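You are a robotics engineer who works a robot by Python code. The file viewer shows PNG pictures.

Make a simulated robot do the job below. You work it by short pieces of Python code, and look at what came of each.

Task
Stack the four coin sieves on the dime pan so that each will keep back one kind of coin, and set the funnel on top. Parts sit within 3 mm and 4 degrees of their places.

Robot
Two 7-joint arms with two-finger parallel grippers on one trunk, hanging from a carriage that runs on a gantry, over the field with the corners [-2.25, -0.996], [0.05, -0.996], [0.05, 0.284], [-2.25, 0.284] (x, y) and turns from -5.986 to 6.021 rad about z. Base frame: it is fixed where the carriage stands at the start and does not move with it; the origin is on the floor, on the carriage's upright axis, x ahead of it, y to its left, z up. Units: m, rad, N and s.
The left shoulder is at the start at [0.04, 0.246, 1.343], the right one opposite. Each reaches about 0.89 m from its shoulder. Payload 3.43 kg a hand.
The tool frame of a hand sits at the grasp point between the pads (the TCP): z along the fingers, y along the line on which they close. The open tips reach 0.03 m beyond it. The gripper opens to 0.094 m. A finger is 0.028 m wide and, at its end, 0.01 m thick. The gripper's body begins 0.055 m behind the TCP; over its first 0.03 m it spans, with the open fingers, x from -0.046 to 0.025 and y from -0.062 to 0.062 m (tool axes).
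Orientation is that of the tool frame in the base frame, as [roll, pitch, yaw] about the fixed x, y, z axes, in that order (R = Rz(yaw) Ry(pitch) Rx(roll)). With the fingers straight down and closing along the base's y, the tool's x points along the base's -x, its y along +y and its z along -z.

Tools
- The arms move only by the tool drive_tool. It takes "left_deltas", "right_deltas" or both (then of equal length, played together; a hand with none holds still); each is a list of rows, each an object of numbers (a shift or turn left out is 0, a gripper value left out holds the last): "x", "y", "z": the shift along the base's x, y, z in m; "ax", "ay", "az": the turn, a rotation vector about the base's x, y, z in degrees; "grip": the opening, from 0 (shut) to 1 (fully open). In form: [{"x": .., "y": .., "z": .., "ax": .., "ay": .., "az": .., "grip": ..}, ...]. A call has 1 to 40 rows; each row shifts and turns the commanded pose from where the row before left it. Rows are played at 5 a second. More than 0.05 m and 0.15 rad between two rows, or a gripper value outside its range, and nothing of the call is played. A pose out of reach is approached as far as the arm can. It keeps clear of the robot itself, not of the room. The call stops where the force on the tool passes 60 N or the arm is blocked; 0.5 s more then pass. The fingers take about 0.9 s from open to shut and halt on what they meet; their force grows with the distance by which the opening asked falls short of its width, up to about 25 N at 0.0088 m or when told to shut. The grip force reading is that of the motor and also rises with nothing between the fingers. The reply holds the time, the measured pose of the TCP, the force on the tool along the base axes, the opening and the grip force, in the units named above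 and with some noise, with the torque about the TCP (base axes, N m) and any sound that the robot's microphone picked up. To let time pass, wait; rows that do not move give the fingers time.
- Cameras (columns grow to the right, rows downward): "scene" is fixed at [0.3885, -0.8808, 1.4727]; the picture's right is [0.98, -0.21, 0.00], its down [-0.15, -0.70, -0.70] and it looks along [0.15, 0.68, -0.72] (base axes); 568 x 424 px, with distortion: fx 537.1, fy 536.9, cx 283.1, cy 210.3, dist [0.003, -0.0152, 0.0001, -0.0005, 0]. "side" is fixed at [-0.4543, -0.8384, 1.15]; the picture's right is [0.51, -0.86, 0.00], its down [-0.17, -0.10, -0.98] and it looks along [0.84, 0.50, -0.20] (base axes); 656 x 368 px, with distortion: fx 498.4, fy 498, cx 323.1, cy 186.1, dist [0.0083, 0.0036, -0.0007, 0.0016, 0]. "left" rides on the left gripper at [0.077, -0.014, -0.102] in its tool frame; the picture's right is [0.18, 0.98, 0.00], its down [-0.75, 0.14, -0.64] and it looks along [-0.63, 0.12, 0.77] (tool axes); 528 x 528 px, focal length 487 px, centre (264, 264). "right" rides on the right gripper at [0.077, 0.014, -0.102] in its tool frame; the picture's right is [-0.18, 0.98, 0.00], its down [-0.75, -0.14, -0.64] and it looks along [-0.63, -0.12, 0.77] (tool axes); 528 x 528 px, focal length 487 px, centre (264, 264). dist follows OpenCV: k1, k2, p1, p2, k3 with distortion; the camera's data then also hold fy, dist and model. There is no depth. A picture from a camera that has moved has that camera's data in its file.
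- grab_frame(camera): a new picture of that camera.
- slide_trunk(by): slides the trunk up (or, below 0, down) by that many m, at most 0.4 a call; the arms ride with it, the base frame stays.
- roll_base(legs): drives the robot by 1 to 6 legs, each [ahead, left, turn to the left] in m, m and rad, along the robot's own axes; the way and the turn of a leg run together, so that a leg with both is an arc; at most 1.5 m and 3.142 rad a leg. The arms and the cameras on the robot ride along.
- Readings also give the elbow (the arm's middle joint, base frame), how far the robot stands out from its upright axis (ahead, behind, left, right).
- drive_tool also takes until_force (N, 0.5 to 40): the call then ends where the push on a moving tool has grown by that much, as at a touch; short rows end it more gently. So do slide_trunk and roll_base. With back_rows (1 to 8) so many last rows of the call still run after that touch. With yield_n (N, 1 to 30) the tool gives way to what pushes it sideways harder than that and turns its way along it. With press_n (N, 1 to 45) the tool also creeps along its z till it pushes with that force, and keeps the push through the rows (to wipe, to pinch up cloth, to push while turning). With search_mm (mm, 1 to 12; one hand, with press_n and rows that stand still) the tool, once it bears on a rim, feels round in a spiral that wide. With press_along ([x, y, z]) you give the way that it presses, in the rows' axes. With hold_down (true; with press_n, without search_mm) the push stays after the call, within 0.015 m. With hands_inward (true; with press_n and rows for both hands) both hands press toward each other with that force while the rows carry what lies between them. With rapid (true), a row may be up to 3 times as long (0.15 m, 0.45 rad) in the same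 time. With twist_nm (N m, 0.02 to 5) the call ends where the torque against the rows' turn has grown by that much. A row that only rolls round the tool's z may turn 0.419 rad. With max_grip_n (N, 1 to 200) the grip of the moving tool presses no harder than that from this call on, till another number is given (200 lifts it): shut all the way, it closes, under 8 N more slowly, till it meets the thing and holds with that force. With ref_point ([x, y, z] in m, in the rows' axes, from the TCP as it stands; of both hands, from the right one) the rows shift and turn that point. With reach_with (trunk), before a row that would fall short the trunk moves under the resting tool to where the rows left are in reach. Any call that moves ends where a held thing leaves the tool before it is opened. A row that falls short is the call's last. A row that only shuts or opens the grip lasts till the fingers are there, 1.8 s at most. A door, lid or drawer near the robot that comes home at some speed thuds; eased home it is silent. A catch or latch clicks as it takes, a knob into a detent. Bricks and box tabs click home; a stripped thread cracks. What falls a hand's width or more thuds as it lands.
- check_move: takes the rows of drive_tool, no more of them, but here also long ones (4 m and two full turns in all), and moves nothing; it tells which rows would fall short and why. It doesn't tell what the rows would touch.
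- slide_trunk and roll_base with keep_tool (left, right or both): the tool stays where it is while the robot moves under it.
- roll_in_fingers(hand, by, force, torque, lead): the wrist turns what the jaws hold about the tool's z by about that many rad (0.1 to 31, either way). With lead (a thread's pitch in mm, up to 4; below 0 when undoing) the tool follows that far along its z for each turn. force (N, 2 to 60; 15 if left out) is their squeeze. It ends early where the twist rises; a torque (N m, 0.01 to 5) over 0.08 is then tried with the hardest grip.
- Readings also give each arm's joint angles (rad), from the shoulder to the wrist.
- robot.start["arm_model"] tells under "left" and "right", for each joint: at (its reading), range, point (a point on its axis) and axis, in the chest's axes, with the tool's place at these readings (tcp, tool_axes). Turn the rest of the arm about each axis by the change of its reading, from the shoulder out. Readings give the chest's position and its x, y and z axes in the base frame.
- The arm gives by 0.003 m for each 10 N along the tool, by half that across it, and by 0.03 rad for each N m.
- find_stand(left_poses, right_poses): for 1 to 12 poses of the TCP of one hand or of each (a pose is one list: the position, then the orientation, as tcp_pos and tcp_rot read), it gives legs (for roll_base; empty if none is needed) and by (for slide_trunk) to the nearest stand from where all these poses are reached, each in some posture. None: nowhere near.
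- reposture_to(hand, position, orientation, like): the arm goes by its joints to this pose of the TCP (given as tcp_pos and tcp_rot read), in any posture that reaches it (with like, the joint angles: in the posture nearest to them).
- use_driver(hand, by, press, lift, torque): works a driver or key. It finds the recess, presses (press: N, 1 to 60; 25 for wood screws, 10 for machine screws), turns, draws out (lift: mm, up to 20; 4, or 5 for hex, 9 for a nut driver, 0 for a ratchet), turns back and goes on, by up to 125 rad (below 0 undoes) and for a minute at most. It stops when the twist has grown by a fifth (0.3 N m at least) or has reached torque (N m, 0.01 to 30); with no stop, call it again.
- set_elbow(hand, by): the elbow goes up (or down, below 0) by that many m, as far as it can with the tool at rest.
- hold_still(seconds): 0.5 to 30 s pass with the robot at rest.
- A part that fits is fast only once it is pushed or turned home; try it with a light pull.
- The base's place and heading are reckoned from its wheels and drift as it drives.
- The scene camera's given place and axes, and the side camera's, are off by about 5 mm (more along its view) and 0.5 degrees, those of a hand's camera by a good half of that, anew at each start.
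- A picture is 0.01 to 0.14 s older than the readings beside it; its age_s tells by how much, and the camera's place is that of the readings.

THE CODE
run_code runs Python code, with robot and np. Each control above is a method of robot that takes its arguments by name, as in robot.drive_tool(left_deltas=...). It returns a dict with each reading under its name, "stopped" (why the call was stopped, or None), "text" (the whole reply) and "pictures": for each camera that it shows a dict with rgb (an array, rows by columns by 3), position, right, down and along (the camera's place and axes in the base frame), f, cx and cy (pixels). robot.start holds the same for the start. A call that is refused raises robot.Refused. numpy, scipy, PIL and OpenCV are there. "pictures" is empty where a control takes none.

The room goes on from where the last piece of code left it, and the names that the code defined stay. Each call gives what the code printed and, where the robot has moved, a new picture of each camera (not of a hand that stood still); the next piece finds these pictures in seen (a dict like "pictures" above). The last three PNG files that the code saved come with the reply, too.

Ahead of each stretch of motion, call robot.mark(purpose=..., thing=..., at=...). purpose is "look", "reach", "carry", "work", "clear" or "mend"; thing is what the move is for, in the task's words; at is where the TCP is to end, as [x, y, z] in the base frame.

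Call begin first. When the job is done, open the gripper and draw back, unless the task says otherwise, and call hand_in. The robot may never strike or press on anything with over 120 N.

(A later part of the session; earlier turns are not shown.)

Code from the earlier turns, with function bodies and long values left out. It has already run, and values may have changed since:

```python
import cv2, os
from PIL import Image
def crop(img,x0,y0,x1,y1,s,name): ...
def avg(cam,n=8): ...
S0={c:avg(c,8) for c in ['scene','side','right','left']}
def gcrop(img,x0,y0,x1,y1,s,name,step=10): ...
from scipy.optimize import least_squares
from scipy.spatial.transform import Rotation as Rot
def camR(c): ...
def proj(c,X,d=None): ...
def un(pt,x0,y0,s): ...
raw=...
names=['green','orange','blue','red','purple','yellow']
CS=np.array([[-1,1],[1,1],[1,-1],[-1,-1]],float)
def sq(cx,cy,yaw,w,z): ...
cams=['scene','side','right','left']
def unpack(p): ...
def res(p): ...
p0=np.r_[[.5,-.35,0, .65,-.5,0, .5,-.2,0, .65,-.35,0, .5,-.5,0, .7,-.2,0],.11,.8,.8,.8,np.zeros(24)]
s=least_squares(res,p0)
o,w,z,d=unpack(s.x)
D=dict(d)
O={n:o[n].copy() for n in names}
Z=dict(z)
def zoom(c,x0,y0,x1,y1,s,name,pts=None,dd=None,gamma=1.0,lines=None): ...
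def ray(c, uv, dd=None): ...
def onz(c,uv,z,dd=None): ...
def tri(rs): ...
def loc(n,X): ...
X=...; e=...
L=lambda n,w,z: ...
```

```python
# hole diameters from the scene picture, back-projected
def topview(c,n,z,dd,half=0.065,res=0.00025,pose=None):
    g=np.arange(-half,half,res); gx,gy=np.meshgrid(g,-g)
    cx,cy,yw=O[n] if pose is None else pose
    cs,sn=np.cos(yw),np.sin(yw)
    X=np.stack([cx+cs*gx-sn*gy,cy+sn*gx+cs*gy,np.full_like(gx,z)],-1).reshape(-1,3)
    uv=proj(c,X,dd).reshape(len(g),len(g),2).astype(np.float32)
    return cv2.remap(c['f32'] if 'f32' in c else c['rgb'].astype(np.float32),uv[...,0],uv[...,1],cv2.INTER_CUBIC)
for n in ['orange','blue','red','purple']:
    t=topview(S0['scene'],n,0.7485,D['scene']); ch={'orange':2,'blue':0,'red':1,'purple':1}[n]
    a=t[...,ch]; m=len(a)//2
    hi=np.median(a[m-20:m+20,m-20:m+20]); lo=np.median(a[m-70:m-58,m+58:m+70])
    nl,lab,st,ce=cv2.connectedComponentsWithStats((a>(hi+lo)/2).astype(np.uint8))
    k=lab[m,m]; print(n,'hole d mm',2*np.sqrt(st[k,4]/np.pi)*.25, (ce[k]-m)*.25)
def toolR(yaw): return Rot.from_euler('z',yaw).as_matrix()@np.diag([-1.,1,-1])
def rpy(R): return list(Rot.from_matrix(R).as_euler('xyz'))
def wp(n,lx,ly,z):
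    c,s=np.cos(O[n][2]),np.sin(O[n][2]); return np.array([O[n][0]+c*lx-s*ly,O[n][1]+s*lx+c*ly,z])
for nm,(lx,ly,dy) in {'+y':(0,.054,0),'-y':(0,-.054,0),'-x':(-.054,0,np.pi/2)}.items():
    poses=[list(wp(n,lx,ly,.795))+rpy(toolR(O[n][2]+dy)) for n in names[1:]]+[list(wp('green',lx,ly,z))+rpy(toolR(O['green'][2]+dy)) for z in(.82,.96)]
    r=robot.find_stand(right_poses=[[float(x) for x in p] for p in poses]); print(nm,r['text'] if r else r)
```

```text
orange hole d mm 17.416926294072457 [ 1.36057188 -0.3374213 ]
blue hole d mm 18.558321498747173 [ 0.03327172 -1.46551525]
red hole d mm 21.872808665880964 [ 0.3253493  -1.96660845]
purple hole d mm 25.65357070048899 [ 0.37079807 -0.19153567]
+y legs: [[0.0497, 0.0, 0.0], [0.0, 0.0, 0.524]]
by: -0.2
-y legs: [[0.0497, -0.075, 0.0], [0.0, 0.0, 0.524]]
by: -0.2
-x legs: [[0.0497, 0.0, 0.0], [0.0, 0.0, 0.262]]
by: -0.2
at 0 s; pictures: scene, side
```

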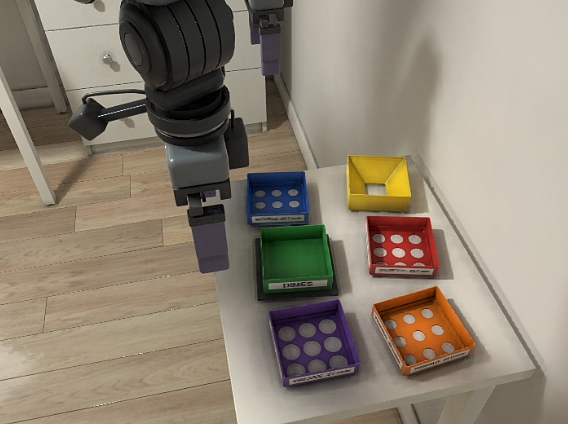

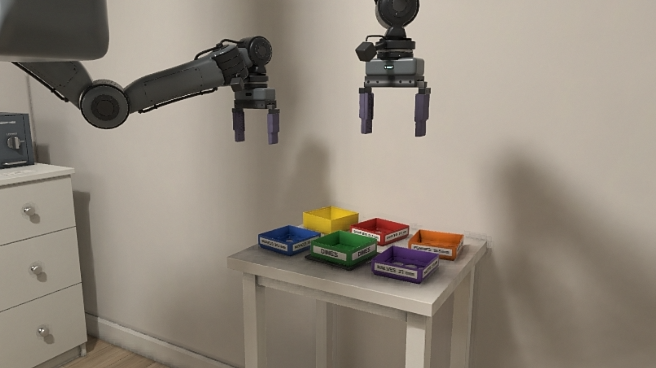

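```python
AM=robot.start['arm_model']
def fk(hand,q):
    m=AM[hand]; R=np.eye(3); t=np.zeros(3); pts=[]
    for i in range(7):
        a=np.array(m['axis'][i]); a/=np.linalg.norm(a); p=np.array(m['point'][i])
        pts.append(R@p+t)
        Ri=Rot.from_rotvec(a*(q[i]-m['at'][i])).as_matrix()
        t=R@(p-Ri@p)+t; R=R@Ri
    return R@np.array(m['tcp'])+t, R@np.array(m['tool_axes']).T, pts
def ik(hand,pos,Rt,chest,hd,q0,wreg=0.002):
    Rc=Rot.from_euler('z',hd).as_matrix(); p=Rc.T@(pos-chest); Rr=Rc.T@Rt
    rg=np.array(AM[hand]['range'])
    def f(q):
        a,b,_=fk(hand,q); return np.r_[a-p,0.2*Rot.from_matrix(b@Rr.T).as_rotvec(),wreg*(q-q0)]
    s=least_squares(f,np.clip(q0,rg[:,0]+.051,rg[:,1]-.051),bounds=(rg[:,0]+.05,rg[:,1]-.05))
    return s.x,np.linalg.norm(s.fun[:6]),Rc@fk(hand,s.x)[2][3]+chest
q0=np.array(AM['right']['at'])
for (bx,hd,dz) in [(0,0,-.25),(0.045,0,-.25),(0.045,0.3,-.22),(0.045,0.5,-.2)]:
  for nm,(lx,ly,dy) in {'+y':(0,.054,0),'-x':(-.054,0,np.pi/2)}.items():
    print(bx,hd,dz,nm)
    for n,z in [(n,.795) for n in names[1:]]+[('green',.82),('green',.96)]:
        q,e,el=ik('right',wp(n,lx,ly,z),toolR(O[n][2]+dy),np.array([bx,0,1.3424+dz]),hd,q0)
        print('   ',n,round(e,4),q.round(2),el.round(2))
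```

```text
0 0 -0.25 +y
    orange 0.0636 [-1.1   2.52  0.43  1.22 -0.62  0.52  2.22] [ 0.3  -0.43  1.19]
    blue 0.0853 [-1.1   2.52  0.86  1.89 -0.77  0.18  2.95] [ 0.31 -0.43  1.2 ]
    red 0.118 [-1.1   2.52  0.65  1.43 -0.6   0.32  2.73] [ 0.31 -0.43  1.2 ]
    purple 0.0 [-1.02  2.36  0.53  1.56 -0.94  0.38  2.28] [ 0.27 -0.47  1.2 ]
    yellow 0.1789 [-1.1   2.52  0.78  1.61 -0.53  0.2   2.91] [ 0.31 -0.43  1.2 ]
    green 0.009 [-1.1   2.52  0.82  1.67 -1.04  0.32  2.7 ] [ 0.31 -0.43  1.2 ]
    green 0.0016 [-0.98  2.52  1.05  1.57 -1.42  0.47  2.57] [ 0.29 -0.42  1.24]
0 0 -0.25 -x
    orange 0.0329 [-1.1   2.52  0.3   1.16 -0.61  0.64  0.58] [ 0.3  -0.44  1.19]
    blue 0.0404 [-1.1   2.52  0.87  1.98 -0.9   0.16  1.46] [ 0.31 -0.43  1.2 ]
    red 0.0681 [-1.1   2.52  0.63  1.43 -0.72  0.38  1.11] [ 0.31 -0.43  1.2 ]
    purple 0.0 [-0.79  2.31  0.19  1.71 -0.77  0.39  0.7 ] [ 0.23 -0.49  1.23]
    yellow 0.125 [-1.1   2.52  0.78  1.64 -0.64  0.23  1.34] [ 0.31 -0.43  1.2 ]
    green 0.0 [-0.87  2.5   0.49  1.89 -0.84  0.34  1.21] [ 0.27 -0.44  1.25]
    green 0.0 [-0.57  2.51  0.52  1.89 -1.03  0.61  1.15] [ 0.22 -0.43  1.32]
0.045 0 -0.25 +y
    orange 0.0352 [-1.1   2.52  0.44  1.25 -0.71  0.55  2.19] [ 0.35 -0.43  1.19]
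    blue 0.0718 [-1.1   2.52  0.88  1.96 -0.81  0.18  2.95] [ 0.35 -0.43  1.21]
    red 0.09 [-1.1   2.52  0.67  1.47 -0.68  0.33  2.73] [ 0.35 -0.43  1.2 ]
    purple 0.0 [-0.92  2.25  0.48  1.74 -0.96  0.29  2.31] [ 0.28 -0.5   1.21]
    yellow 0.1531 [-1.1   2.52  0.8   1.66 -0.59  0.2   2.94] [ 0.35 -0.43  1.2 ]
    green 0.0 [-1.01  2.51  0.72  1.83 -0.99  0.31  2.81] [ 0.34 -0.43  1.22]
    green 0.0 [-0.75  2.52  0.78  1.81 -1.19  0.56  2.75] [ 0.3  -0.43  1.29]
0.045 0 -0.25 -x
    orange 0.0055 [-1.1   2.52  0.3   1.19 -0.7   0.67  0.54] [ 0.35 -0.44  1.19]
    blue 0.0279 [-1.1   2.52  0.89  2.09 -0.95  0.13  1.55] [ 0.35 -0.43  1.21]
    red 0.0418 [-1.1   2.52  0.65  1.48 -0.81  0.38  1.12] [ 0.35 -0.43  1.2 ]
    purple 0.0 [-0.67  2.18  0.15  1.86 -0.86  0.29  0.67] [ 0.23 -0.52  1.23]
    yellow 0.1014 [-1.1   2.52  0.8   1.7  -0.7   0.23  1.37] [ 0.35 -0.43  1.2 ]
    green 0.0 [-0.81  2.41  0.48  2.06 -0.88  0.25  1.25] [ 0.29 -0.46  1.25]
    green 0.0 [-0.49  2.41  0.54  2.05 -1.08  0.56  1.2 ] [ 0.23 -0.46  1.31]
0.045 0.3 -0.22 +y
    orange 0.0 [-1.04  2.16  0.34  1.27 -0.89  0.49  2.06] [ 0.41 -0.43  1.2 ]
    blue 0.0422 [-1.1   2.35  0.72  1.96 -0.92  0.18  2.95] [ 0.45 -0.37  1.22]
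    red 0.0061 [-1.1   2.52  0.29  1.32 -0.64  0.57  2.85] [ 0.46 -0.33  1.22]
    purple 0.0001 [-0.18  1.89 -0.32  1.92 -0.99  0.13  2.25] [ 0.3  -0.52  1.21]
    yellow 0.0598 [-1.1   2.52  0.57  1.48 -0.7   0.37  2.95] [ 0.46 -0.32  1.23]
    green 0.0 [-0.78  2.07  0.43  2.06 -1.04  0.12  2.83] [ 0.38 -0.46  1.23]
    green 0.0 [-0.42  2.09  0.46  2.09 -1.31  0.4   2.81] [ 0.33 -0.47  1.28]
0.045 0.3 -0.22 -x
    orange 0.0 [-0.78  2.17 -0.11  1.42 -0.63  0.54  0.55] [ 0.39 -0.45  1.23]
    blue 0.0 [-0.96  2.38  0.53  2.24 -0.85  0.02  1.72] [ 0.44 -0.37  1.25]
    red 0.0 [-0.97  2.33  0.28  1.55 -0.75  0.41  1.2 ] [ 0.43 -0.39  1.23]
    purple 0.0001 [-0.18  2.19 -0.73  2.02 -0.51  0.22  0.7 ] [ 0.29 -0.48  1.29]
    yellow 0.0125 [-1.1   2.52  0.55  1.57 -0.79  0.36  1.48] [ 0.46 -0.32  1.23]
    green 0.0 [-0.37  1.88  0.04  2.24 -1.13  0.02  1.18] [ 0.31 -0.51  1.21]
    green 0.0 [ 0.05  1.95  0.09  2.28 -1.42  0.37  1.19] [ 0.27 -0.52  1.25]
0.045 0.5 -0.2 +y
    orange 0.0 [-0.62  1.78  0.07  1.35 -1.06  0.28  1.9 ] [ 0.42 -0.46  1.18]
    blue 0.0356 [-1.1   1.98  0.7   2.09 -1.02 -0.    2.95] [ 0.47 -0.39  1.19]
    red 0.0 [-1.07  2.1   0.45  1.39 -0.93  0.35  2.64] [ 0.49 -0.36  1.21]
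    purple 0.0001 [-0.03  2.14 -0.95  2.02 -0.49  0.18  2.35] [ 0.36 -0.45  1.3 ]
    yellow 0.0246 [-1.1   2.4   0.44  1.44 -0.76  0.42  2.95] [ 0.52 -0.27  1.23]
    green 0.0001 [-0.15  1.9  -0.3   2.17 -1.02  0.02  2.8 ] [ 0.39 -0.46  1.24]
    green 0.0001 [ 0.23  2.05 -0.27  2.24 -1.26  0.35  2.82] [ 0.34 -0.47  1.29]
0.045 0.5 -0.2 -x
    orange 0.0001 [-0.41  2.06 -0.66  1.51 -0.46  0.5   0.59] [ 0.42 -0.43  1.26]
    blue 0.0 [-0.84  2.08  0.32  2.35 -0.92 -0.13  1.69] [ 0.47 -0.38  1.24]
    red 0.0 [-0.69  1.99  0.05  1.67 -0.86  0.26  1.1 ] [ 0.45 -0.41  1.23]
    purple 0.0001 [-0.18  2.26 -1.19  2.05 -0.12  0.2   0.73] [ 0.37 -0.42  1.33]
    yellow 0.0 [-1.    2.3   0.36  1.68 -0.78  0.29  1.5 ] [ 0.5  -0.31  1.24]
    green 0.0001 [-0.08  2.2  -0.72  2.34 -0.59  0.01  1.2 ] [ 0.37 -0.43  1.32]
    green 0.0001 [ 0.39  2.39 -0.65  2.42 -0.91  0.4   1.2 ] [ 0.26 -0.44  1.37]
at 0 s; pictures: none, as the robot has not moved
```

```python
import time
rgR=np.array(AM['right']['range'])
def ikm(pos,Rt,chest,hd,q0):
    Rc=Rot.from_euler('z',hd).as_matrix(); p=Rc.T@(pos-chest); Rr=Rc.T@Rt
    mid=rgR.mean(1); hw=(rgR[:,1]-rgR[:,0])/2
    def f(q):
        a,b,_=fk('right',q); mg=hw-np.abs(q-mid)
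        return np.r_[a-p,0.2*Rot.from_matrix(b@Rr.T).as_rotvec(),0.0005*(q-q0),0.01*np.maximum(0,0.5-mg)]
    s=least_squares(f,q0,max_nfev=25)
    return s.x,np.linalg.norm(s.fun[:6]),(hw-np.abs(s.x-mid)).min(),Rc@fk('right',s.x)[2][3]+chest
keys=[('orange',.795),('blue',.795),('red',.795),('yellow',.78),('yellow',.93),('purple',.795),('green',.82),('green',.96)]
t=time.time()
for hd,by,dz in [(.5,0,-.2),(.5,0,-.12),(.5,-.1,-.15),(.7,0,-.15),(.7,-.1,-.15),(.7,-.2,-.15),(.7,-.1,-.08),(.9,-.2,-.15),(.9,-.2,-.08),(.9,-.3,-.12)]:
    out=[]
    for n,z in keys:
        q,e,mg,el=ikm(wp(n,-.054,0,z),toolR(O[n][2]+np.pi/2),np.array([.04,by,1.3424+dz]),hd,q0)
        out.append((round(mg,2) if e<.001 else -9))
    print(hd,by,dz,[float(x) for x in out])
print(time.time()-t)
```

```text
0.5 0 -0.2 [0.51, 0.18, 0.45, 0.1, 0.29, 0.45, 0.2, 0.11]
0.5 0 -0.12 [0.49, 0.04, 0.11, -0.12, 0.26, 0.63, 0.34, 0.14]
0.5 -0.1 -0.15 [0.51, -0.03, 0.1, -0.14, 0.12, 0.37, 0.22, 0.05]
0.7 0 -0.15 [0.57, 0.17, 0.62, 0.22, 0.49, 0.46, 0.23, 0.06]
0.7 -0.1 -0.15 [0.5, 0.11, 0.53, 0.03, 0.39, 0.33, 0.13, -0.06]
0.7 -0.2 -0.15 [0.65, -0.05, 0.2, -0.1, 0.18, 0.19, 0.13, -0.05]
0.7 -0.1 -0.08 [0.79, -0.14, 0.09, -0.19, 0.26, 0.48, 0.27, 0.01]
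0.9 -0.2 -0.15 [0.49, 0.08, 0.63, 0.08, 0.43, 0.17, 0.04, -0.17]
0.9 -0.2 -0.08 [0.54, -0.15, 0.26, -0.16, 0.33, 0.33, 0.19, -0.09]
0.9 -0.3 -0.12 [0.54, -0.12, 0.15, -0.16, 0.19, 0.14, 0.16, -0.06]
2.4860422611236572
at 0 s; pictures: none, as the robot has not moved
```

```python
m=AM['right']; AX=np.array(m['axis']); AX/=np.linalg.norm(AX,axis=1)[:,None]; PT=np.array(m['point']); AT=np.array(m['at']); TC=np.array(m['tcp']); TA=np.array(m['tool_axes']).T
def rod(a,t):
    K=np.array([[0,-a[2],a[1]],[a[2],0,-a[0]],[-a[1],a[0],0]]); return np.eye(3)+np.sin(t)*K+(1-np.cos(t))*K@K
def fkJ(q):
    R=np.eye(3); t=np.zeros(3); P=np.zeros((7,3)); A=np.zeros((7,3))
    for i in range(7):
        P[i]=R@PT[i]+t; A[i]=R@AX[i]; Ri=rod(AX[i],q[i]-AT[i]); t=R@(PT[i]-Ri@PT[i])+t; R=R@Ri
    x=R@TC+t
    return x,R@TA,np.vstack([np.cross(A,x-P).T,A.T]),P
mid=rgR.mean(1); hw=(rgR[:,1]-rgR[:,0])/2
def ikf(pos,Rt,chest,hd,q,it=45):
    Rc=rod(np.array([0,0,1.]),hd); p=Rc.T@(pos-chest); Rr=Rc.T@Rt; q=q.copy()
    for k in range(it):
        x,R,J,P=fkJ(q); e=np.r_[p-x,cv2.Rodrigues(Rr@R.T)[0].ravel()]
        Jp=J.T@np.linalg.inv(J@J.T+1e-5*np.eye(6)); mg=hw-np.abs(q-mid)
        w_=np.exp(-(mg-mg.min())*12); g=-np.sign(q-mid)*w_/w_.sum()
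        dq=Jp@e+(np.eye(7)-Jp@J)@g*(0.25 if k<it-15 else 0.05 if k<it-3 else 0)
        q+=dq*min(1,0.3/np.abs(dq).max())
    return q,np.linalg.norm(e),(hw-np.abs(q-mid)).min(),Rc@P[3]+chest
t=time.time(); R_=[]
for hd in (.3,.5,.7,.9):
  for by in (-.15,-.05,.05,.15):
    for dz in (-.14,-.2,-.26):
        out=[]
        for n,z in keys:
            q,e,mg,el=ikf(wp(n,-.054,0,z),toolR(O[n][2]+np.pi/2),np.array([.04,by,1.3424+dz]),hd,q0)
            out.append(float(round(mg,2) if e<.002 else -9))
        R_.append((min(out),hd,by,dz,out))
for r in sorted(R_,reverse=True)[:12]: print(r)
print(time.time()-t)
```

```text
(0.22, 0.5, 0.15, -0.2, [0.53, 0.23, 0.65, 0.33, 0.41, 0.48, 0.43, 0.22])
(0.19, 0.3, 0.15, -0.26, [0.23, 0.27, 0.33, 0.19, 0.22, 0.53, 0.48, 0.27])
(0.18, 0.5, 0.05, -0.2, [0.68, 0.18, 0.55, 0.2, 0.36, 0.44, 0.27, 0.19])
(0.14, 0.7, 0.05, -0.14, [0.73, 0.19, 0.73, 0.29, 0.51, 0.54, 0.31, 0.14])
(0.14, 0.5, 0.15, -0.26, [0.65, 0.16, 0.56, 0.51, 0.33, 0.37, 0.34, 0.14])
(0.1, 0.5, 0.05, -0.26, [0.58, 0.1, 0.53, 0.34, 0.29, 0.33, 0.21, 0.2])
(0.09, 0.5, -0.05, -0.26, [0.55, 0.14, 0.47, 0.18, 0.21, 0.33, 0.09, 0.09])
(0.09, 0.3, 0.05, -0.26, [0.43, 0.23, 0.29, 0.09, 0.13, 0.51, 0.3, 0.29])
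(0.07, 0.7, 0.05, -0.2, [0.6, 0.07, 0.62, 0.63, 0.42, 0.36, 0.22, 0.07])
(0.06, 0.5, -0.05, -0.2, [0.64, 0.21, 0.35, 0.07, 0.24, 0.39, 0.16, 0.06])
(0.04, 0.7, 0.15, -0.14, [0.81, 0.27, 0.74, 0.73, 0.51, 0.72, 0.41, 0.04])
(0.02, 0.5, 0.05, -0.14, [0.64, 0.27, 0.25, 0.02, 0.39, 0.57, 0.35, 0.2])
4.781425714492798
at 0 s; pictures: none, as the robot has not moved
```

```python
def show(r,keys=('stopped','time_s','right_tcp_pos','right_tcp_rot','right_contact_force','right_wrist_torque','right_finger_gap','right_finger_force','right_joint angles','chest position')):
    print({k:r.get(k) for k in keys})
g=wp('orange',-.054,0,.795)
robot.mark(purpose='reach',thing='pennies sieve',at=[float(x) for x in g])
r=robot.roll_base(legs=[[0.0665,0.0865,0.55]]); print(r['text'])
V1={c:avg(c,4) for c in ['right','scene']}
```

```text
time_s: 2.2
left_tcp_pos: [0.526, 0.3252, 1.0369]
left_tcp_rot: [-3.14, 0.002, -2.584]
left_contact_force: [0.0, 1.3, 0.5]
left_wrist_torque: [0.04, 0.02, -0.04]
left_finger_gap: 0.0941
left_finger_force: 0.0
left_joint angles: [0.651, -0.305, -0.588, 1.293, 0.328, -2.011, 0.344]
left_elbow: [0.1865, 0.3465, 1.1044]
right_tcp_pos: [0.6331, -0.1078, 1.0894]
right_tcp_rot: [-3.141, 0.0, -2.582]
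right_contact_force: [0.4, 0.1, 0.5]
right_wrist_torque: [-0.01, -0.01, 0.02]
right_finger_gap: 0.0941
right_finger_force: 0.1
right_joint angles: [-0.475, 1.941, 0.239, 1.908, -1.215, 0.223, 2.079]
right_elbow: [0.4454, -0.3101, 1.4435]
trunk travel left (down, up): [-0.576, 0.205]
robot x, y, heading: [0.0379, 0.1005, 0.557]
stands out: [0.58, 0.094, 0.318, 0.638]
chest position: [0.0386, 0.1018, 1.3438]
chest axes: [[0.8478, 0.5303, 0.0001], [-0.5303, 0.8478, 0.0002], [0.0, -0.0002, 1.0]]
at 2 s; pictures: scene, right, left, side
```

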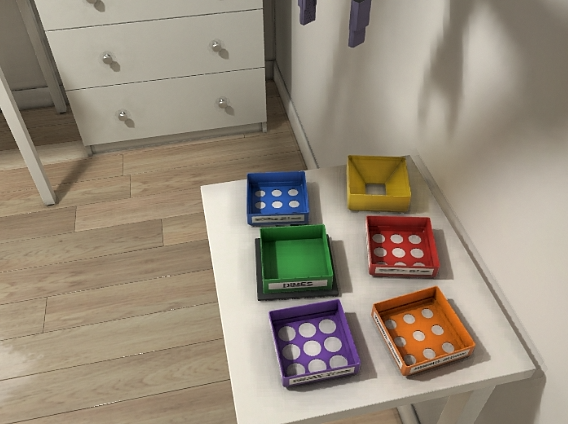

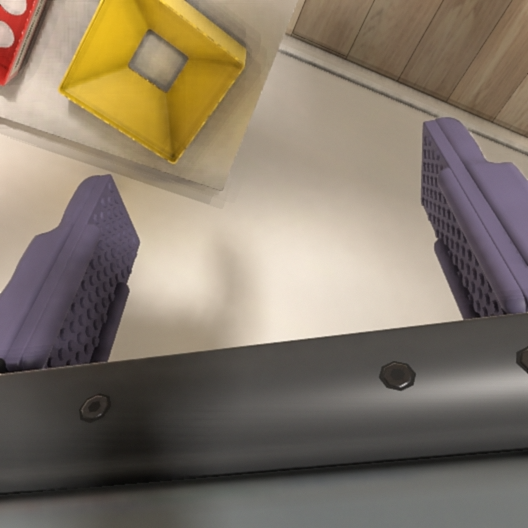

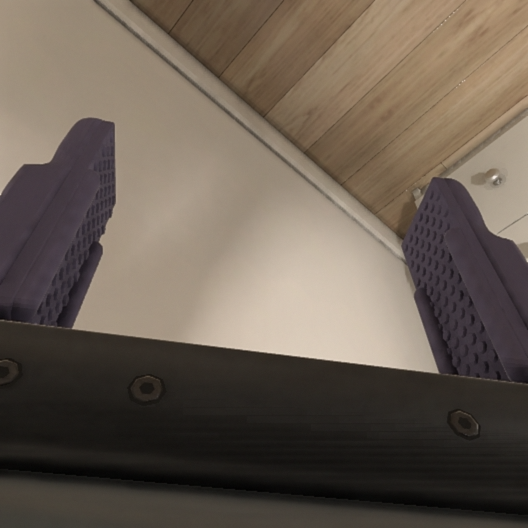

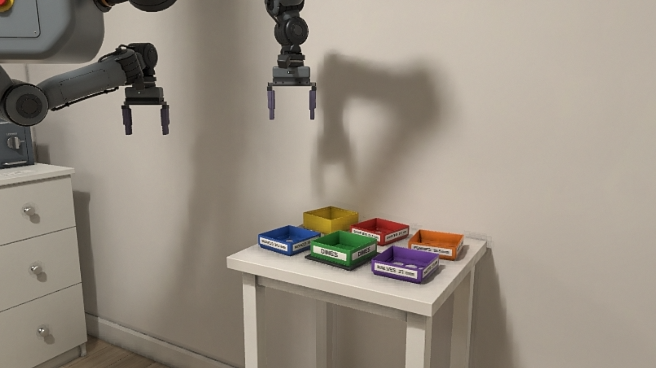

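```python
r=robot.slide_trunk(by=-0.19); show(r); print(r['left_tcp_pos'])
V2={c:avg(c,6) for c in ['right']}
zoom(V1['right'],40,0,260,180,5,'a.png',gamma=0.9,dd=D['right'],lines=[sq(*O['yellow'],.11,.7943)])
```

```text
{'stopped': None, 'time_s': 5.1, 'right_tcp_pos': [0.6334, -0.1089, 0.8996], 'right_tcp_rot': [-3.141, 0.0, -2.582], 'right_contact_force': [0.8, -0.4, 0.6], 'right_wrist_torque': [-0.01, -0.05, 0.03], 'right_finger_gap': 0.0941, 'right_finger_force': 0.1, 'right_joint angles': [-0.476, 1.939, 0.239, 1.906, -1.215, 0.222, 2.077], 'chest position': [0.0413, 0.101, 1.1536]}
[0.5257, 0.3239, 0.8451]
at 5 s; pictures: scene, right, left, side, a.png
```

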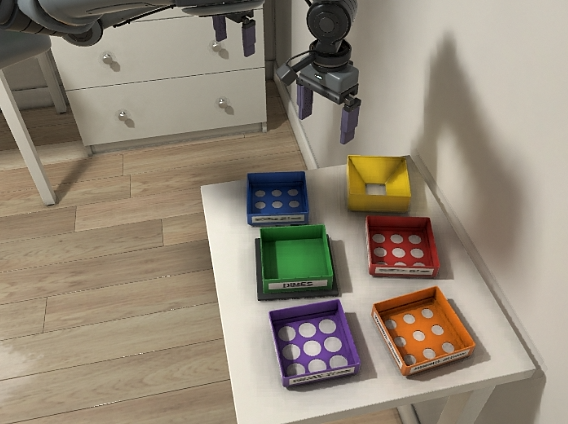

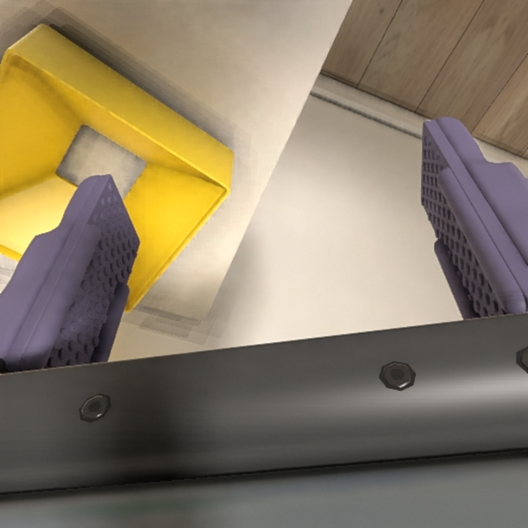

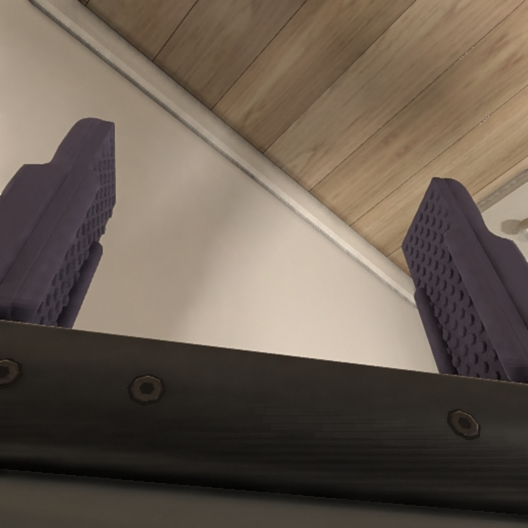

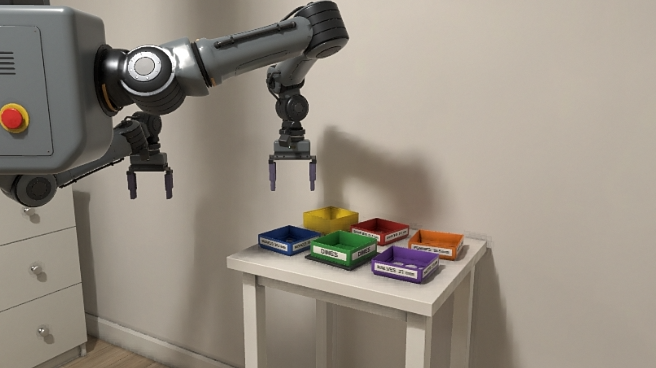

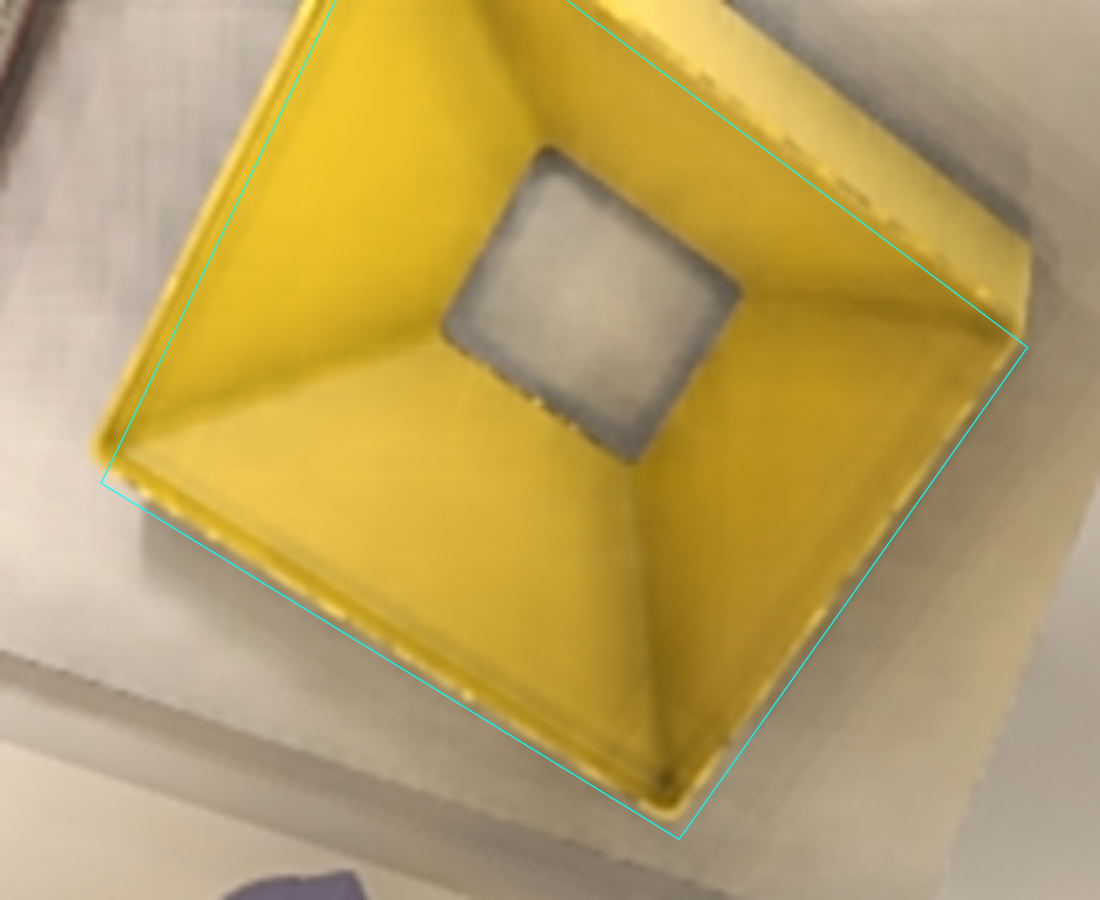

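```python
def state(n=6):
    ps=[];Rs=[];Fs=[];Ts=[]
    for i in range(n):
        r=robot.grab_frame(camera='side')
        if 'right_tcp_pos' not in r: return None
        ps.append(r['right_tcp_pos']); Rs.append(r['right_tcp_rot'])
    return np.mean(ps,0),Rot.from_euler('xyz',Rs).mean().as_matrix()
print(robot.grab_frame(camera='right').keys())
def pose_of(r): return np.array(r['right_tcp_pos']),Rot.from_euler('xyz',r['right_tcp_rot']).as_matrix()
CUR=pose_of(r)
def path_rows(p0,R0,wps,R1,vmax=0.04,wmax=0.12,grip=None,g0=None,rot_span=(0,1),grip_span=(0,1),blend=0.03,nmin=3):
    # polyline with rounded corners, smooth speed profile
    P=[np.array(p0,float)]+[np.array(x,float) for x in wps]; pts=[P[0]]
    for i in range(1,len(P)-1):
        a,b=P[i-1]-P[i],P[i+1]-P[i]; la,lb=np.linalg.norm(a),np.linalg.norm(b)
        A=P[i]+a/la*min(blend,la*(.9 if i==1 else .5)); B=P[i]+b/lb*min(blend,lb*(.9 if i==len(P)-2 else .5))
        for t in np.linspace(0,1,12): pts.append((1-t)**2*A+2*t*(1-t)*P[i]+t*t*B)
    pts.append(P[-1]); pts=np.array(pts); s=np.r_[0,np.cumsum(np.linalg.norm(np.diff(pts,axis=0),axis=1)+1e-9)]
    rv=Rot.from_matrix(R1@R0.T).as_rotvec()
    n=max(nmin,int(np.ceil(max(s[-1]/vmax,np.linalg.norm(rv)/wmax/(rot_span[1]-rot_span[0]))*1.5)))
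    t=np.linspace(0,1,n+1); u=3*t**2-2*t**3
    Q=np.stack([np.interp(u*s[-1],s,pts[:,k]) for k in range(3)],1)
    ur=np.clip((u-rot_span[0])/(rot_span[1]-rot_span[0]),0,1); ug=np.clip((u-grip_span[0])/(grip_span[1]-grip_span[0]),0,1)
    rows=[]
    for i in range(n):
        dq=Q[i+1]-Q[i]; a=np.degrees(rv*(ur[i+1]-ur[i]))
        row=dict(x=float(dq[0]),y=float(dq[1]),z=float(dq[2]),ax=float(a[0]),ay=float(a[1]),az=float(a[2]))
        if grip is not None: row['grip']=float(grip if g0 is None else g0+(grip-g0)*ug[i+1])
        rows.append(row)
    return rows
tgt=wp('orange',-.054,0,.87); R1=toolR(O['orange'][2]+np.pi/2)
rows=path_rows(*CUR,[tgt],R1,vmax=0.045,grip=0.36,g0=1.0)
print(len(rows),tgt); print(robot.check_move(right_deltas=rows)['text'])
```

```text
dict_keys(['stopped', 'text', 'taken', 'pictures'])
14 [ 0.62971363 -0.49473262  0.87      ]
every row is in reach
at 5 s; pictures: scene, side
```

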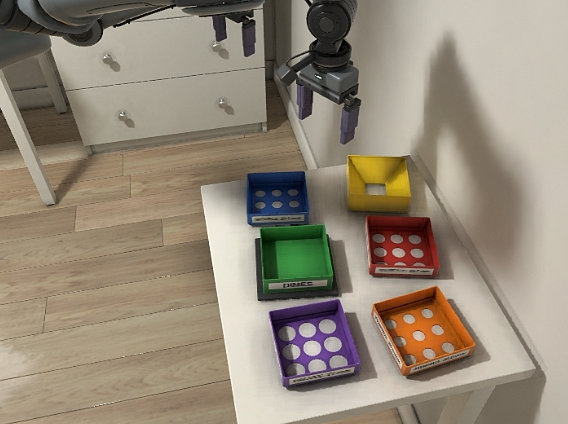

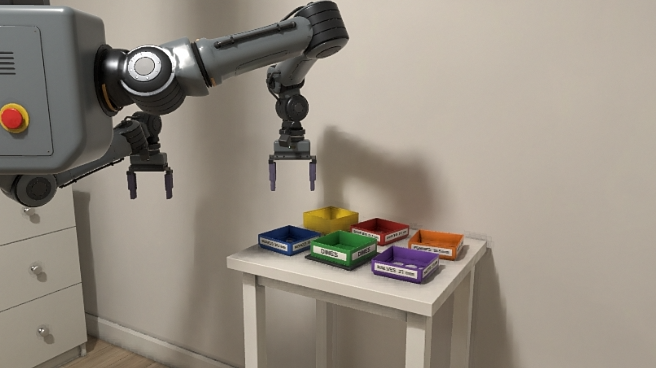

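```python
robot.mark(purpose='reach',thing='pennies sieve',at=[float(x) for x in wp('orange',-.054,0,.795)])
r=robot.drive_tool(right_deltas=rows); show(r); CUR=pose_of(r); CMD=(tgt.copy(),R1.copy())
V3={c:avg(c,6) for c in ['right','scene','side']}
zoom(V3['right'],0,0,528,380,2,'a.png',dd=D['right'],lines=[sq(*O[n],.11,Z[n]) for n in names])
print(V3['right']['position'],r['pictures']['right']['position'])
```

```text
{'stopped': None, 'time_s': 8.3, 'right_tcp_pos': [0.6293, -0.4928, 0.8691], 'right_tcp_rot': [-3.139, 0.002, -1.476], 'right_contact_force': [1.3, -0.4, -0.1], 'right_wrist_torque': [0.01, 0.01, 0.0], 'right_finger_gap': 0.0343, 'right_finger_force': 0.0, 'right_joint angles': [-0.012, 1.995, -1.002, 1.234, -0.674, 0.705, 0.241], 'chest position': [0.0403, 0.0999, 1.1511]}
Traceback (most recent call last):
  File "code13", line 6, in <module>
    print(V3['right']['position'],r['pictures']['right']['position'])
                                  ~~~~~~~~~~~~~^^^^^^^^^
KeyError: 'right'
at 8 s; pictures: scene, right, side, a.png
```

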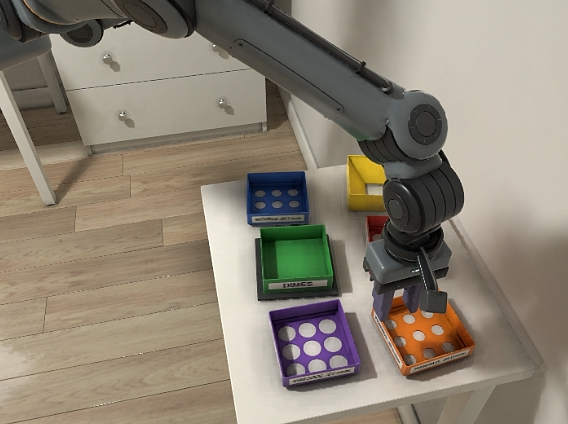

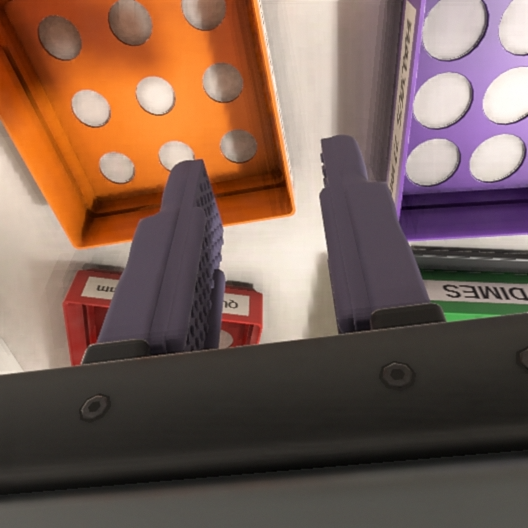

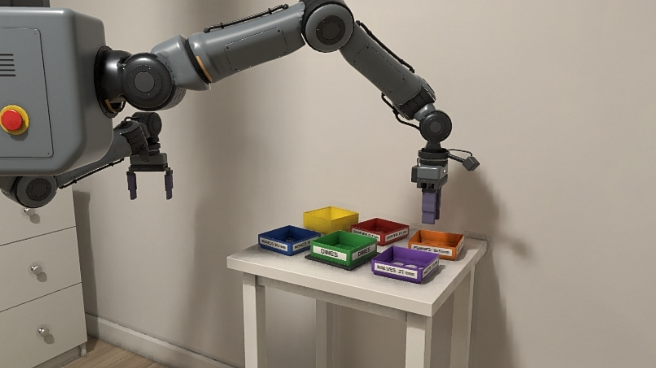

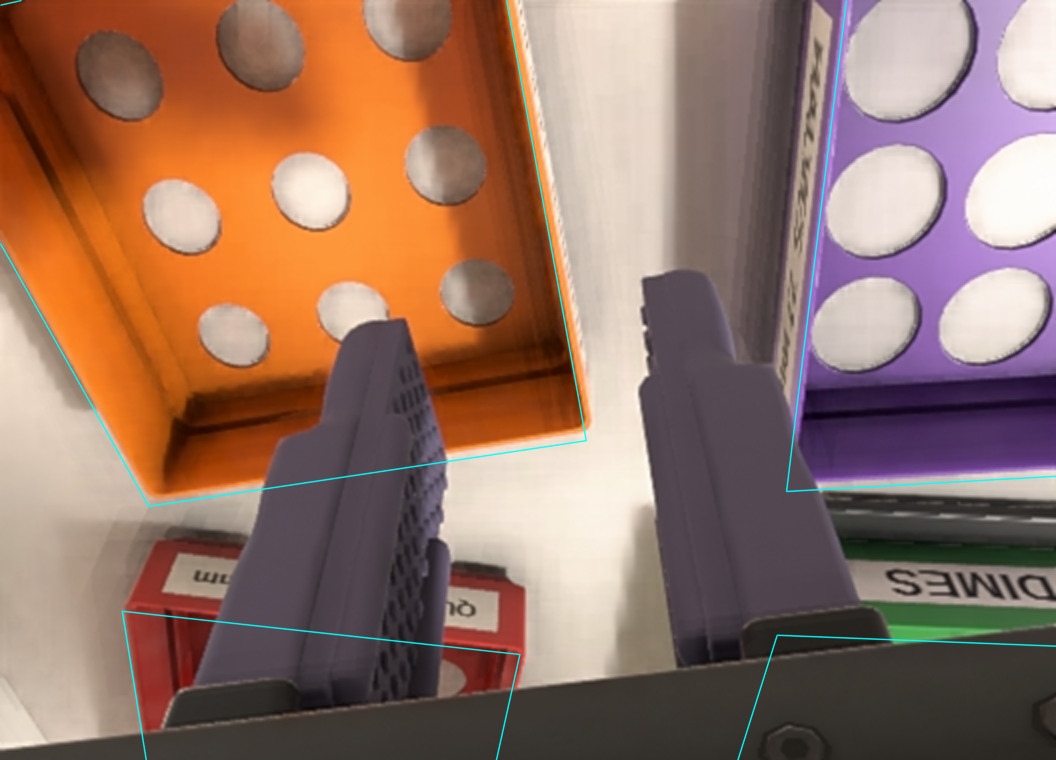

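```python
zoom(V3['right'],50,240,280,350,5,'a.png',gamma=0.7)
zoom(V3['right'],0,0,310,260,4,'b.png',gamma=0.9)
zoom(V3['right'],370,130,528,330,5,'c.png',gamma=0.7)
```

```text
at 8 s; pictures: a.png, b.png, c.png
```

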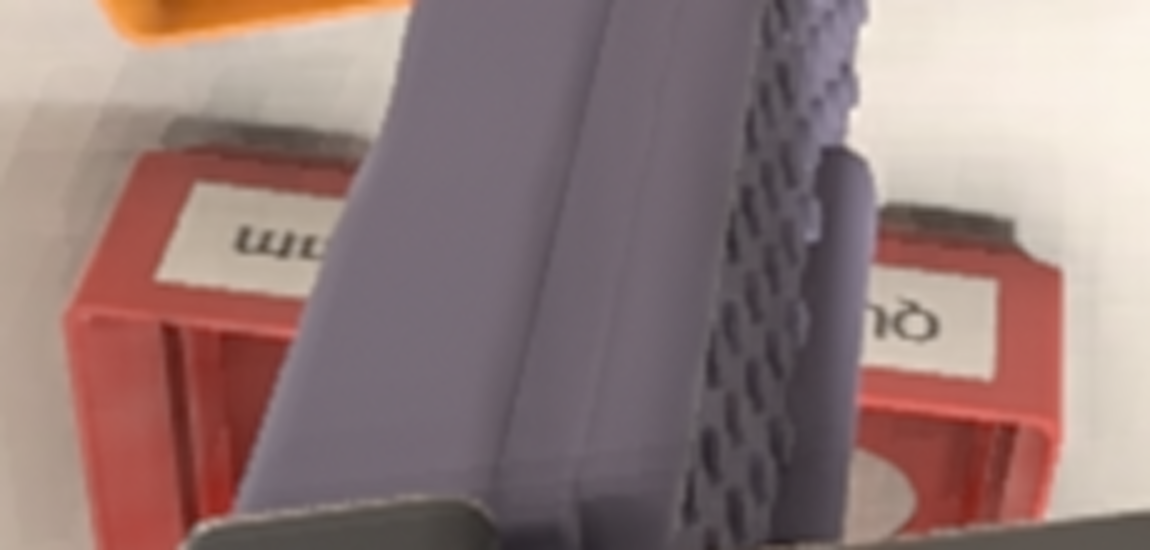

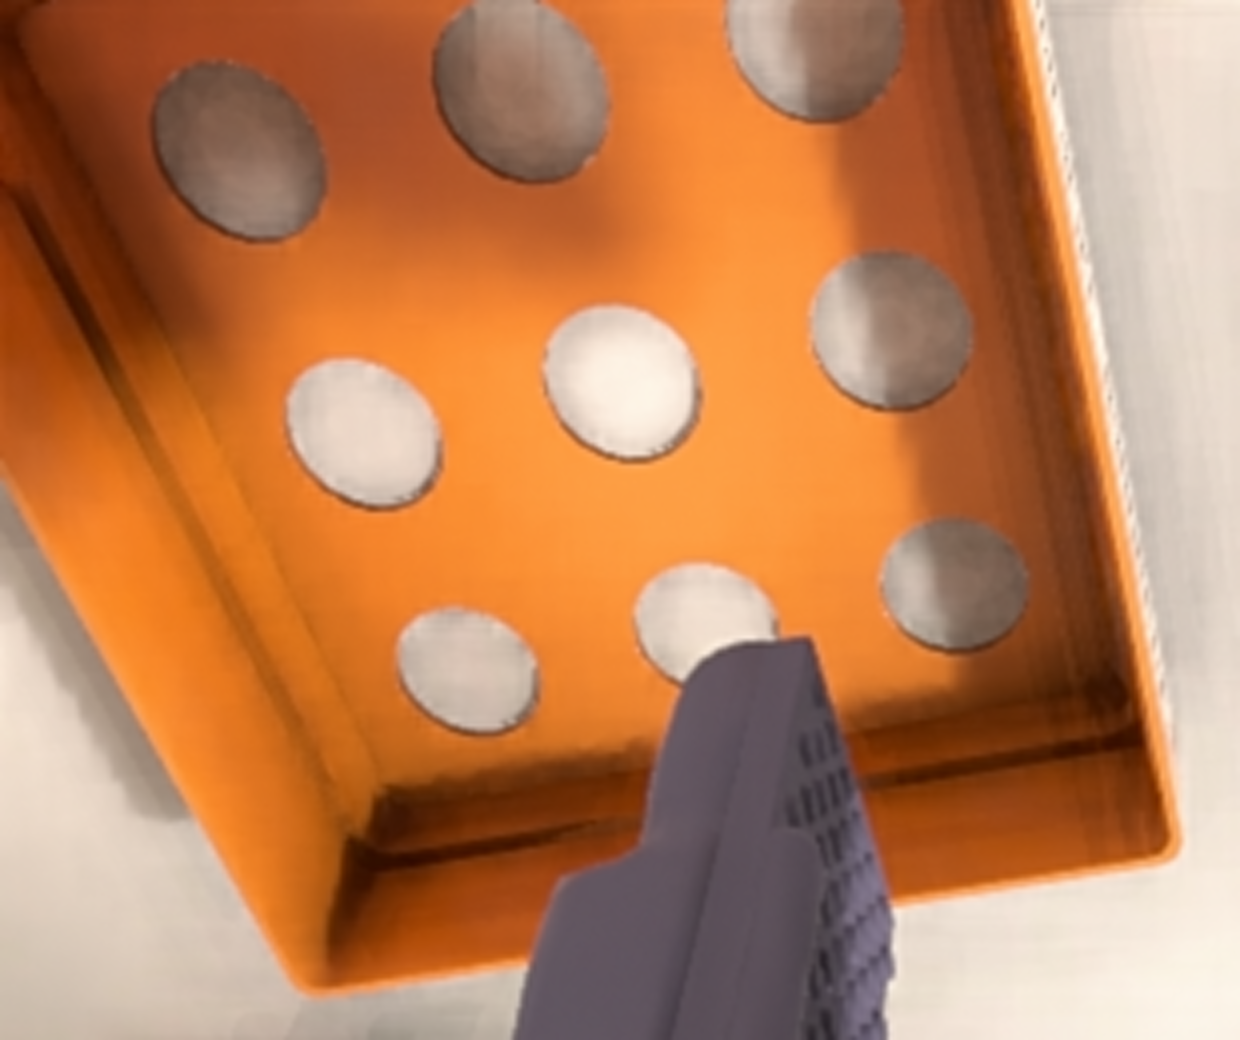

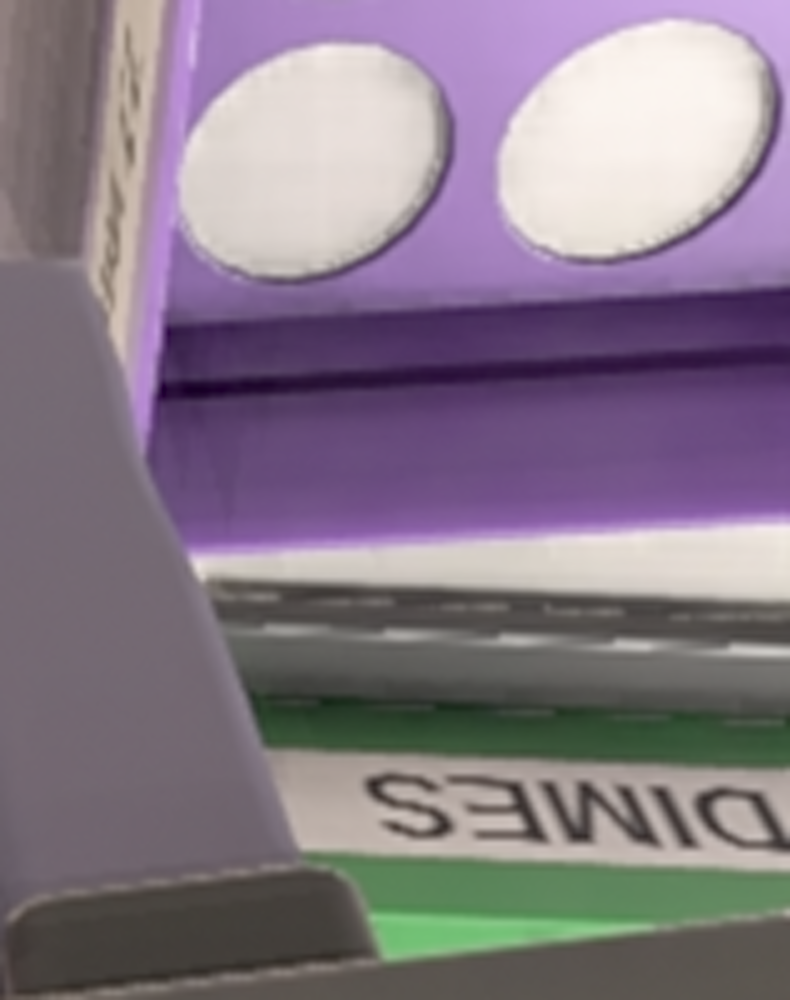

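```python
from scipy.ndimage import map_coordinates
HUE={'green':(95,150),'orange':(10,40),'blue':(195,235),'red':(-15,12),'purple':(255,290),'yellow':(40,62)}
HD={'orange':.0185,'blue':.0201,'red':.0227,'purple':.027}
def hsv(c):
    h=cv2.cvtColor(np.clip(c,0,255).astype(np.float32).reshape(-1,1,3)/255,cv2.COLOR_RGB2HSV).reshape(-1,3); return h
def isobj(n,c,smin=None):
    h=hsv(c); lo,hi=HUE[n]; hh=(h[:,0]-lo)%360
    if smin is None: smin={'purple':.33,'orange':.52,'yellow':.5}.get(n,.42)
    return (hh<=hi-lo)&(h[:,1]>smin)
G=dict(w=.110,lw=.045,lt=.0045,lb=.0205,glt=.009,glb=.027,hp=.0323,fd=.034,hr=0.,wh=.025,yh=.020,yd=.039)
NRM=np.array([[1,0],[0,1],[-1,0],[0,-1]],float)
def feat_pts(n,F,G):
    # F rows: type, side/hole idx, t -> local point, and a local point a bit toward the object colour
    F=np.asarray(F,float); ty=F[:,0].astype(int); k=F[:,1].astype(int); t=F[:,2]
    nr=NRM[k%4]; tg=np.stack([-nr[:,1],nr[:,0]],1); h=G['w']/2
    lt,lb=(G['glt'],G['glb']) if n=='green' else (G['lt'],G['lb'])
    P=np.zeros((len(F),3)); T=np.zeros((len(F),3)); I=np.zeros((len(F),3))
    def put(m,xy,z,tv,iv):
        P[m,:2]=xy[m]; P[m,2]=z[m] if np.ndim(z) else z; T[m]=tv[m]; I[m]=iv[m]
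    z0=np.zeros(len(F)); t3=np.c_[tg,z0]; n3=np.c_[nr,z0]; up=np.tile([0,0,1.],(len(F),1))
    put(ty==0,nr*h+tg*(t*h)[:,None],0.,t3,-n3-up)
    put(ty==1,nr*h+tg*(t*G['lw'])[:,None],-lt,t3,up)
    put(ty==2,nr*h+tg*(t*G['lw'])[:,None],-lb,t3,-up)
    put(ty==3,nr*h+tg*G['lw'],-(lt+(lb-lt)*t),up,t3)
    put(ty==4,nr*h-tg*G['lw'],-(lt+(lb-lt)*t),up,-t3)
    if n in HD:
        ce=np.stack([k//3-1,k%3-1],1)*G['hp']; e=np.stack([np.cos(t),np.sin(t)],1)
        put(ty==5,ce+e*(HD[n]/2+G['hr']),-G['fd'],np.c_[-e[:,1],e[:,0],z0],np.c_[e,z0])
    put(ty==6,nr*G['yh']+tg*(t*G['yh'])[:,None],-G['yd'],t3,n3)
    return P,T,I
def T4(x,y,z,yaw,rx=0,ry=0):
    M=np.eye(4); M[:3,:3]=Rot.from_euler('z',yaw).as_matrix()@Rot.from_rotvec([rx,ry,0]).as_matrix(); M[:3,3]=[x,y,z]; return M
def ap(M,P): return P@M[:3,:3].T+M[:3,3]
def detect(c,n,M,dd,G,rng=4,types=(0,1,2,3,4,5,6),mask=None):
    img=c['f32']; cp=np.linalg.inv(M)@np.r_[c['position'],1]; cp=cp[:3]; dist=np.linalg.norm(cp)
    pxm=c['f']/dist; ns=int(np.clip(0.11*pxm/3,10,40)); F=[]
    for k in range(4):
        fc=(NRM[k]@cp[:2]-G['w']/2)/dist
        if fc<-0.03: F+=[(0,k,t) for t in np.linspace(-.9,.9,ns)]
        elif fc*pxm*0.016>3.5 and n!='yellow':
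            if cp[2]<0 or np.hypot(*cp[:2])/dist*pxm*.016>3.5:
                F+=[(ty,k,t) for ty in(1,2) for t in np.linspace(-.9,.9,ns)]+[(ty,k,t) for ty in(3,4) for t in np.linspace(.25,.75,max(2,ns//6))]
        if n=='yellow': F+=[(6,k,t) for t in np.linspace(-.8,.8,max(4,ns//3))]
    if n in HD and cp[2]/dist>.5: F+=[(5,k,t) for k in range(9) for t in np.linspace(0,2*np.pi,12,endpoint=False)]
    F=np.array([f for f in F if f[0] in types],float)
    if len(F)==0: return None
    P,T,I=feat_pts(n,F,G)
    # self-occlusion of floor features by the walls
    lam=(0-P[:,2])/(cp[2]-P[:,2]); Q=P+(cp-P)*lam[:,None]
    vis=(F[:,0]<5)|(np.abs(Q[:,:2]).max(1)<G['w']/2-.002-2.5/pxm)
    u=proj(c,ap(M,P),dd); tv=proj(c,ap(M,P+1e-4*T),dd)-u; iv=proj(c,ap(M,P+1e-4*I),dd)-u
    nv=np.stack([-tv[:,1],tv[:,0]],1); nv/=np.linalg.norm(nv,axis=1)[:,None]; nv*=np.sign((nv*iv).sum(1))[:,None]
    H,Wd=img.shape[:2]; ss=np.arange(-rng-2,rng+2.01,.25); out=[]
    for i in range(len(F)):
        if not vis[i]: continue
        q=u[i]+ss[:,None]*nv[i]
        if q.min()<1 or q[:,0].max()>Wd-2 or q[:,1].max()>H-2: continue
        if mask is not None and mask[q[:,1].astype(int),q[:,0].astype(int)].any(): continue
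        pr=np.stack([map_coordinates(img[...,j],[q[:,1],q[:,0]],order=1) for j in range(3)],1)
        ob=isobj(n,pr); j=np.arange(8,len(ss)-8); h=hsv(pr)
        ok=ob[j+7]&~ob[j-7]
        if F[i,0]>0: ok&=h[j-7,1]<.36
        gr=np.linalg.norm(pr[j+2]-pr[j-2],axis=1)*ok
        if gr.max()<14: continue
        b=j[np.argmax(gr)]; dv=pr[b+6]-pr[b-6]; a=(pr[b-6:b+7]-pr[b-6])@dv/(dv@dv)
        cr=np.where((a[:-1]<.5)&(a[1:]>=.5))[0]
        if len(cr)!=1: continue
        s0=ss[b-6+cr[0]]+.25*(.5-a[cr[0]])/(a[cr[0]+1]-a[cr[0]])
        out.append(np.r_[F[i],u[i]+s0*nv[i],nv[i]])
    return np.array(out) if len(out)>3 else None
def eres(c,n,M,dd,G,E):
    P,_,_=feat_pts(n,E[:,:3],G); return ((proj(c,ap(M,P),dd)-E[:,3:5])*E[:,5:7]).sum(1)
def draw(c,Es,box,s,name,lines=None,dd=None):
    x0,y0,x1,y1=box; zoom(c,*box,s,name,lines=lines,dd=dd); im=np.array(Image.open(name))
    for E in Es:
        for e in E: cv2.circle(im,(int(round((e[3]-x0+.5)*s-.5)),int(round((e[4]-y0+.5)*s-.5))),1,(255,0,255) if e[0]==0 else (0,255,0),-1)
    Image.fromarray(im).save(name)
# coarse refit with manual corners first
man=[(V3['right'],'orange',0,un((1183,857),0,0,4)),(V3['right'],'orange',1,un((305,998),0,0,4)),(V3['right'],'red',2,un((62,312),50,240,5)),(V3['right'],'red',3,un((1062,424),50,240,5)),
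(V1['right'],'yellow',2,un((90,452),40,0,5)),(V1['right'],'yellow',1,un((672,823),40,0,5)),(V1['right'],'yellow',0,un((1027,330),40,0,5)),(V2['right'],'yellow',0,(230.5,190))]
for c,n,k,uv in man: print(n,k,((onz(c,uv,Z[n],D['right'])-sq(*O[n],.11,Z[n])[k])*1000).round(1))
```

```text
orange 0 [-1.5 -3.3  0. ]
orange 1 [-1.8 -2.1  0. ]
red 2 [-1.6 -2.3  0. ]
red 3 [-1.6 -1.8  0. ]
yellow 2 [-4.6 -2.2  0. ]
yellow 1 [-2.7 -1.9  0. ]
yellow 0 [-2.5 -0.9  0. ]
yellow 0 [-2. -2.  0.]
at 8 s; pictures: none, as the robot has not moved
```

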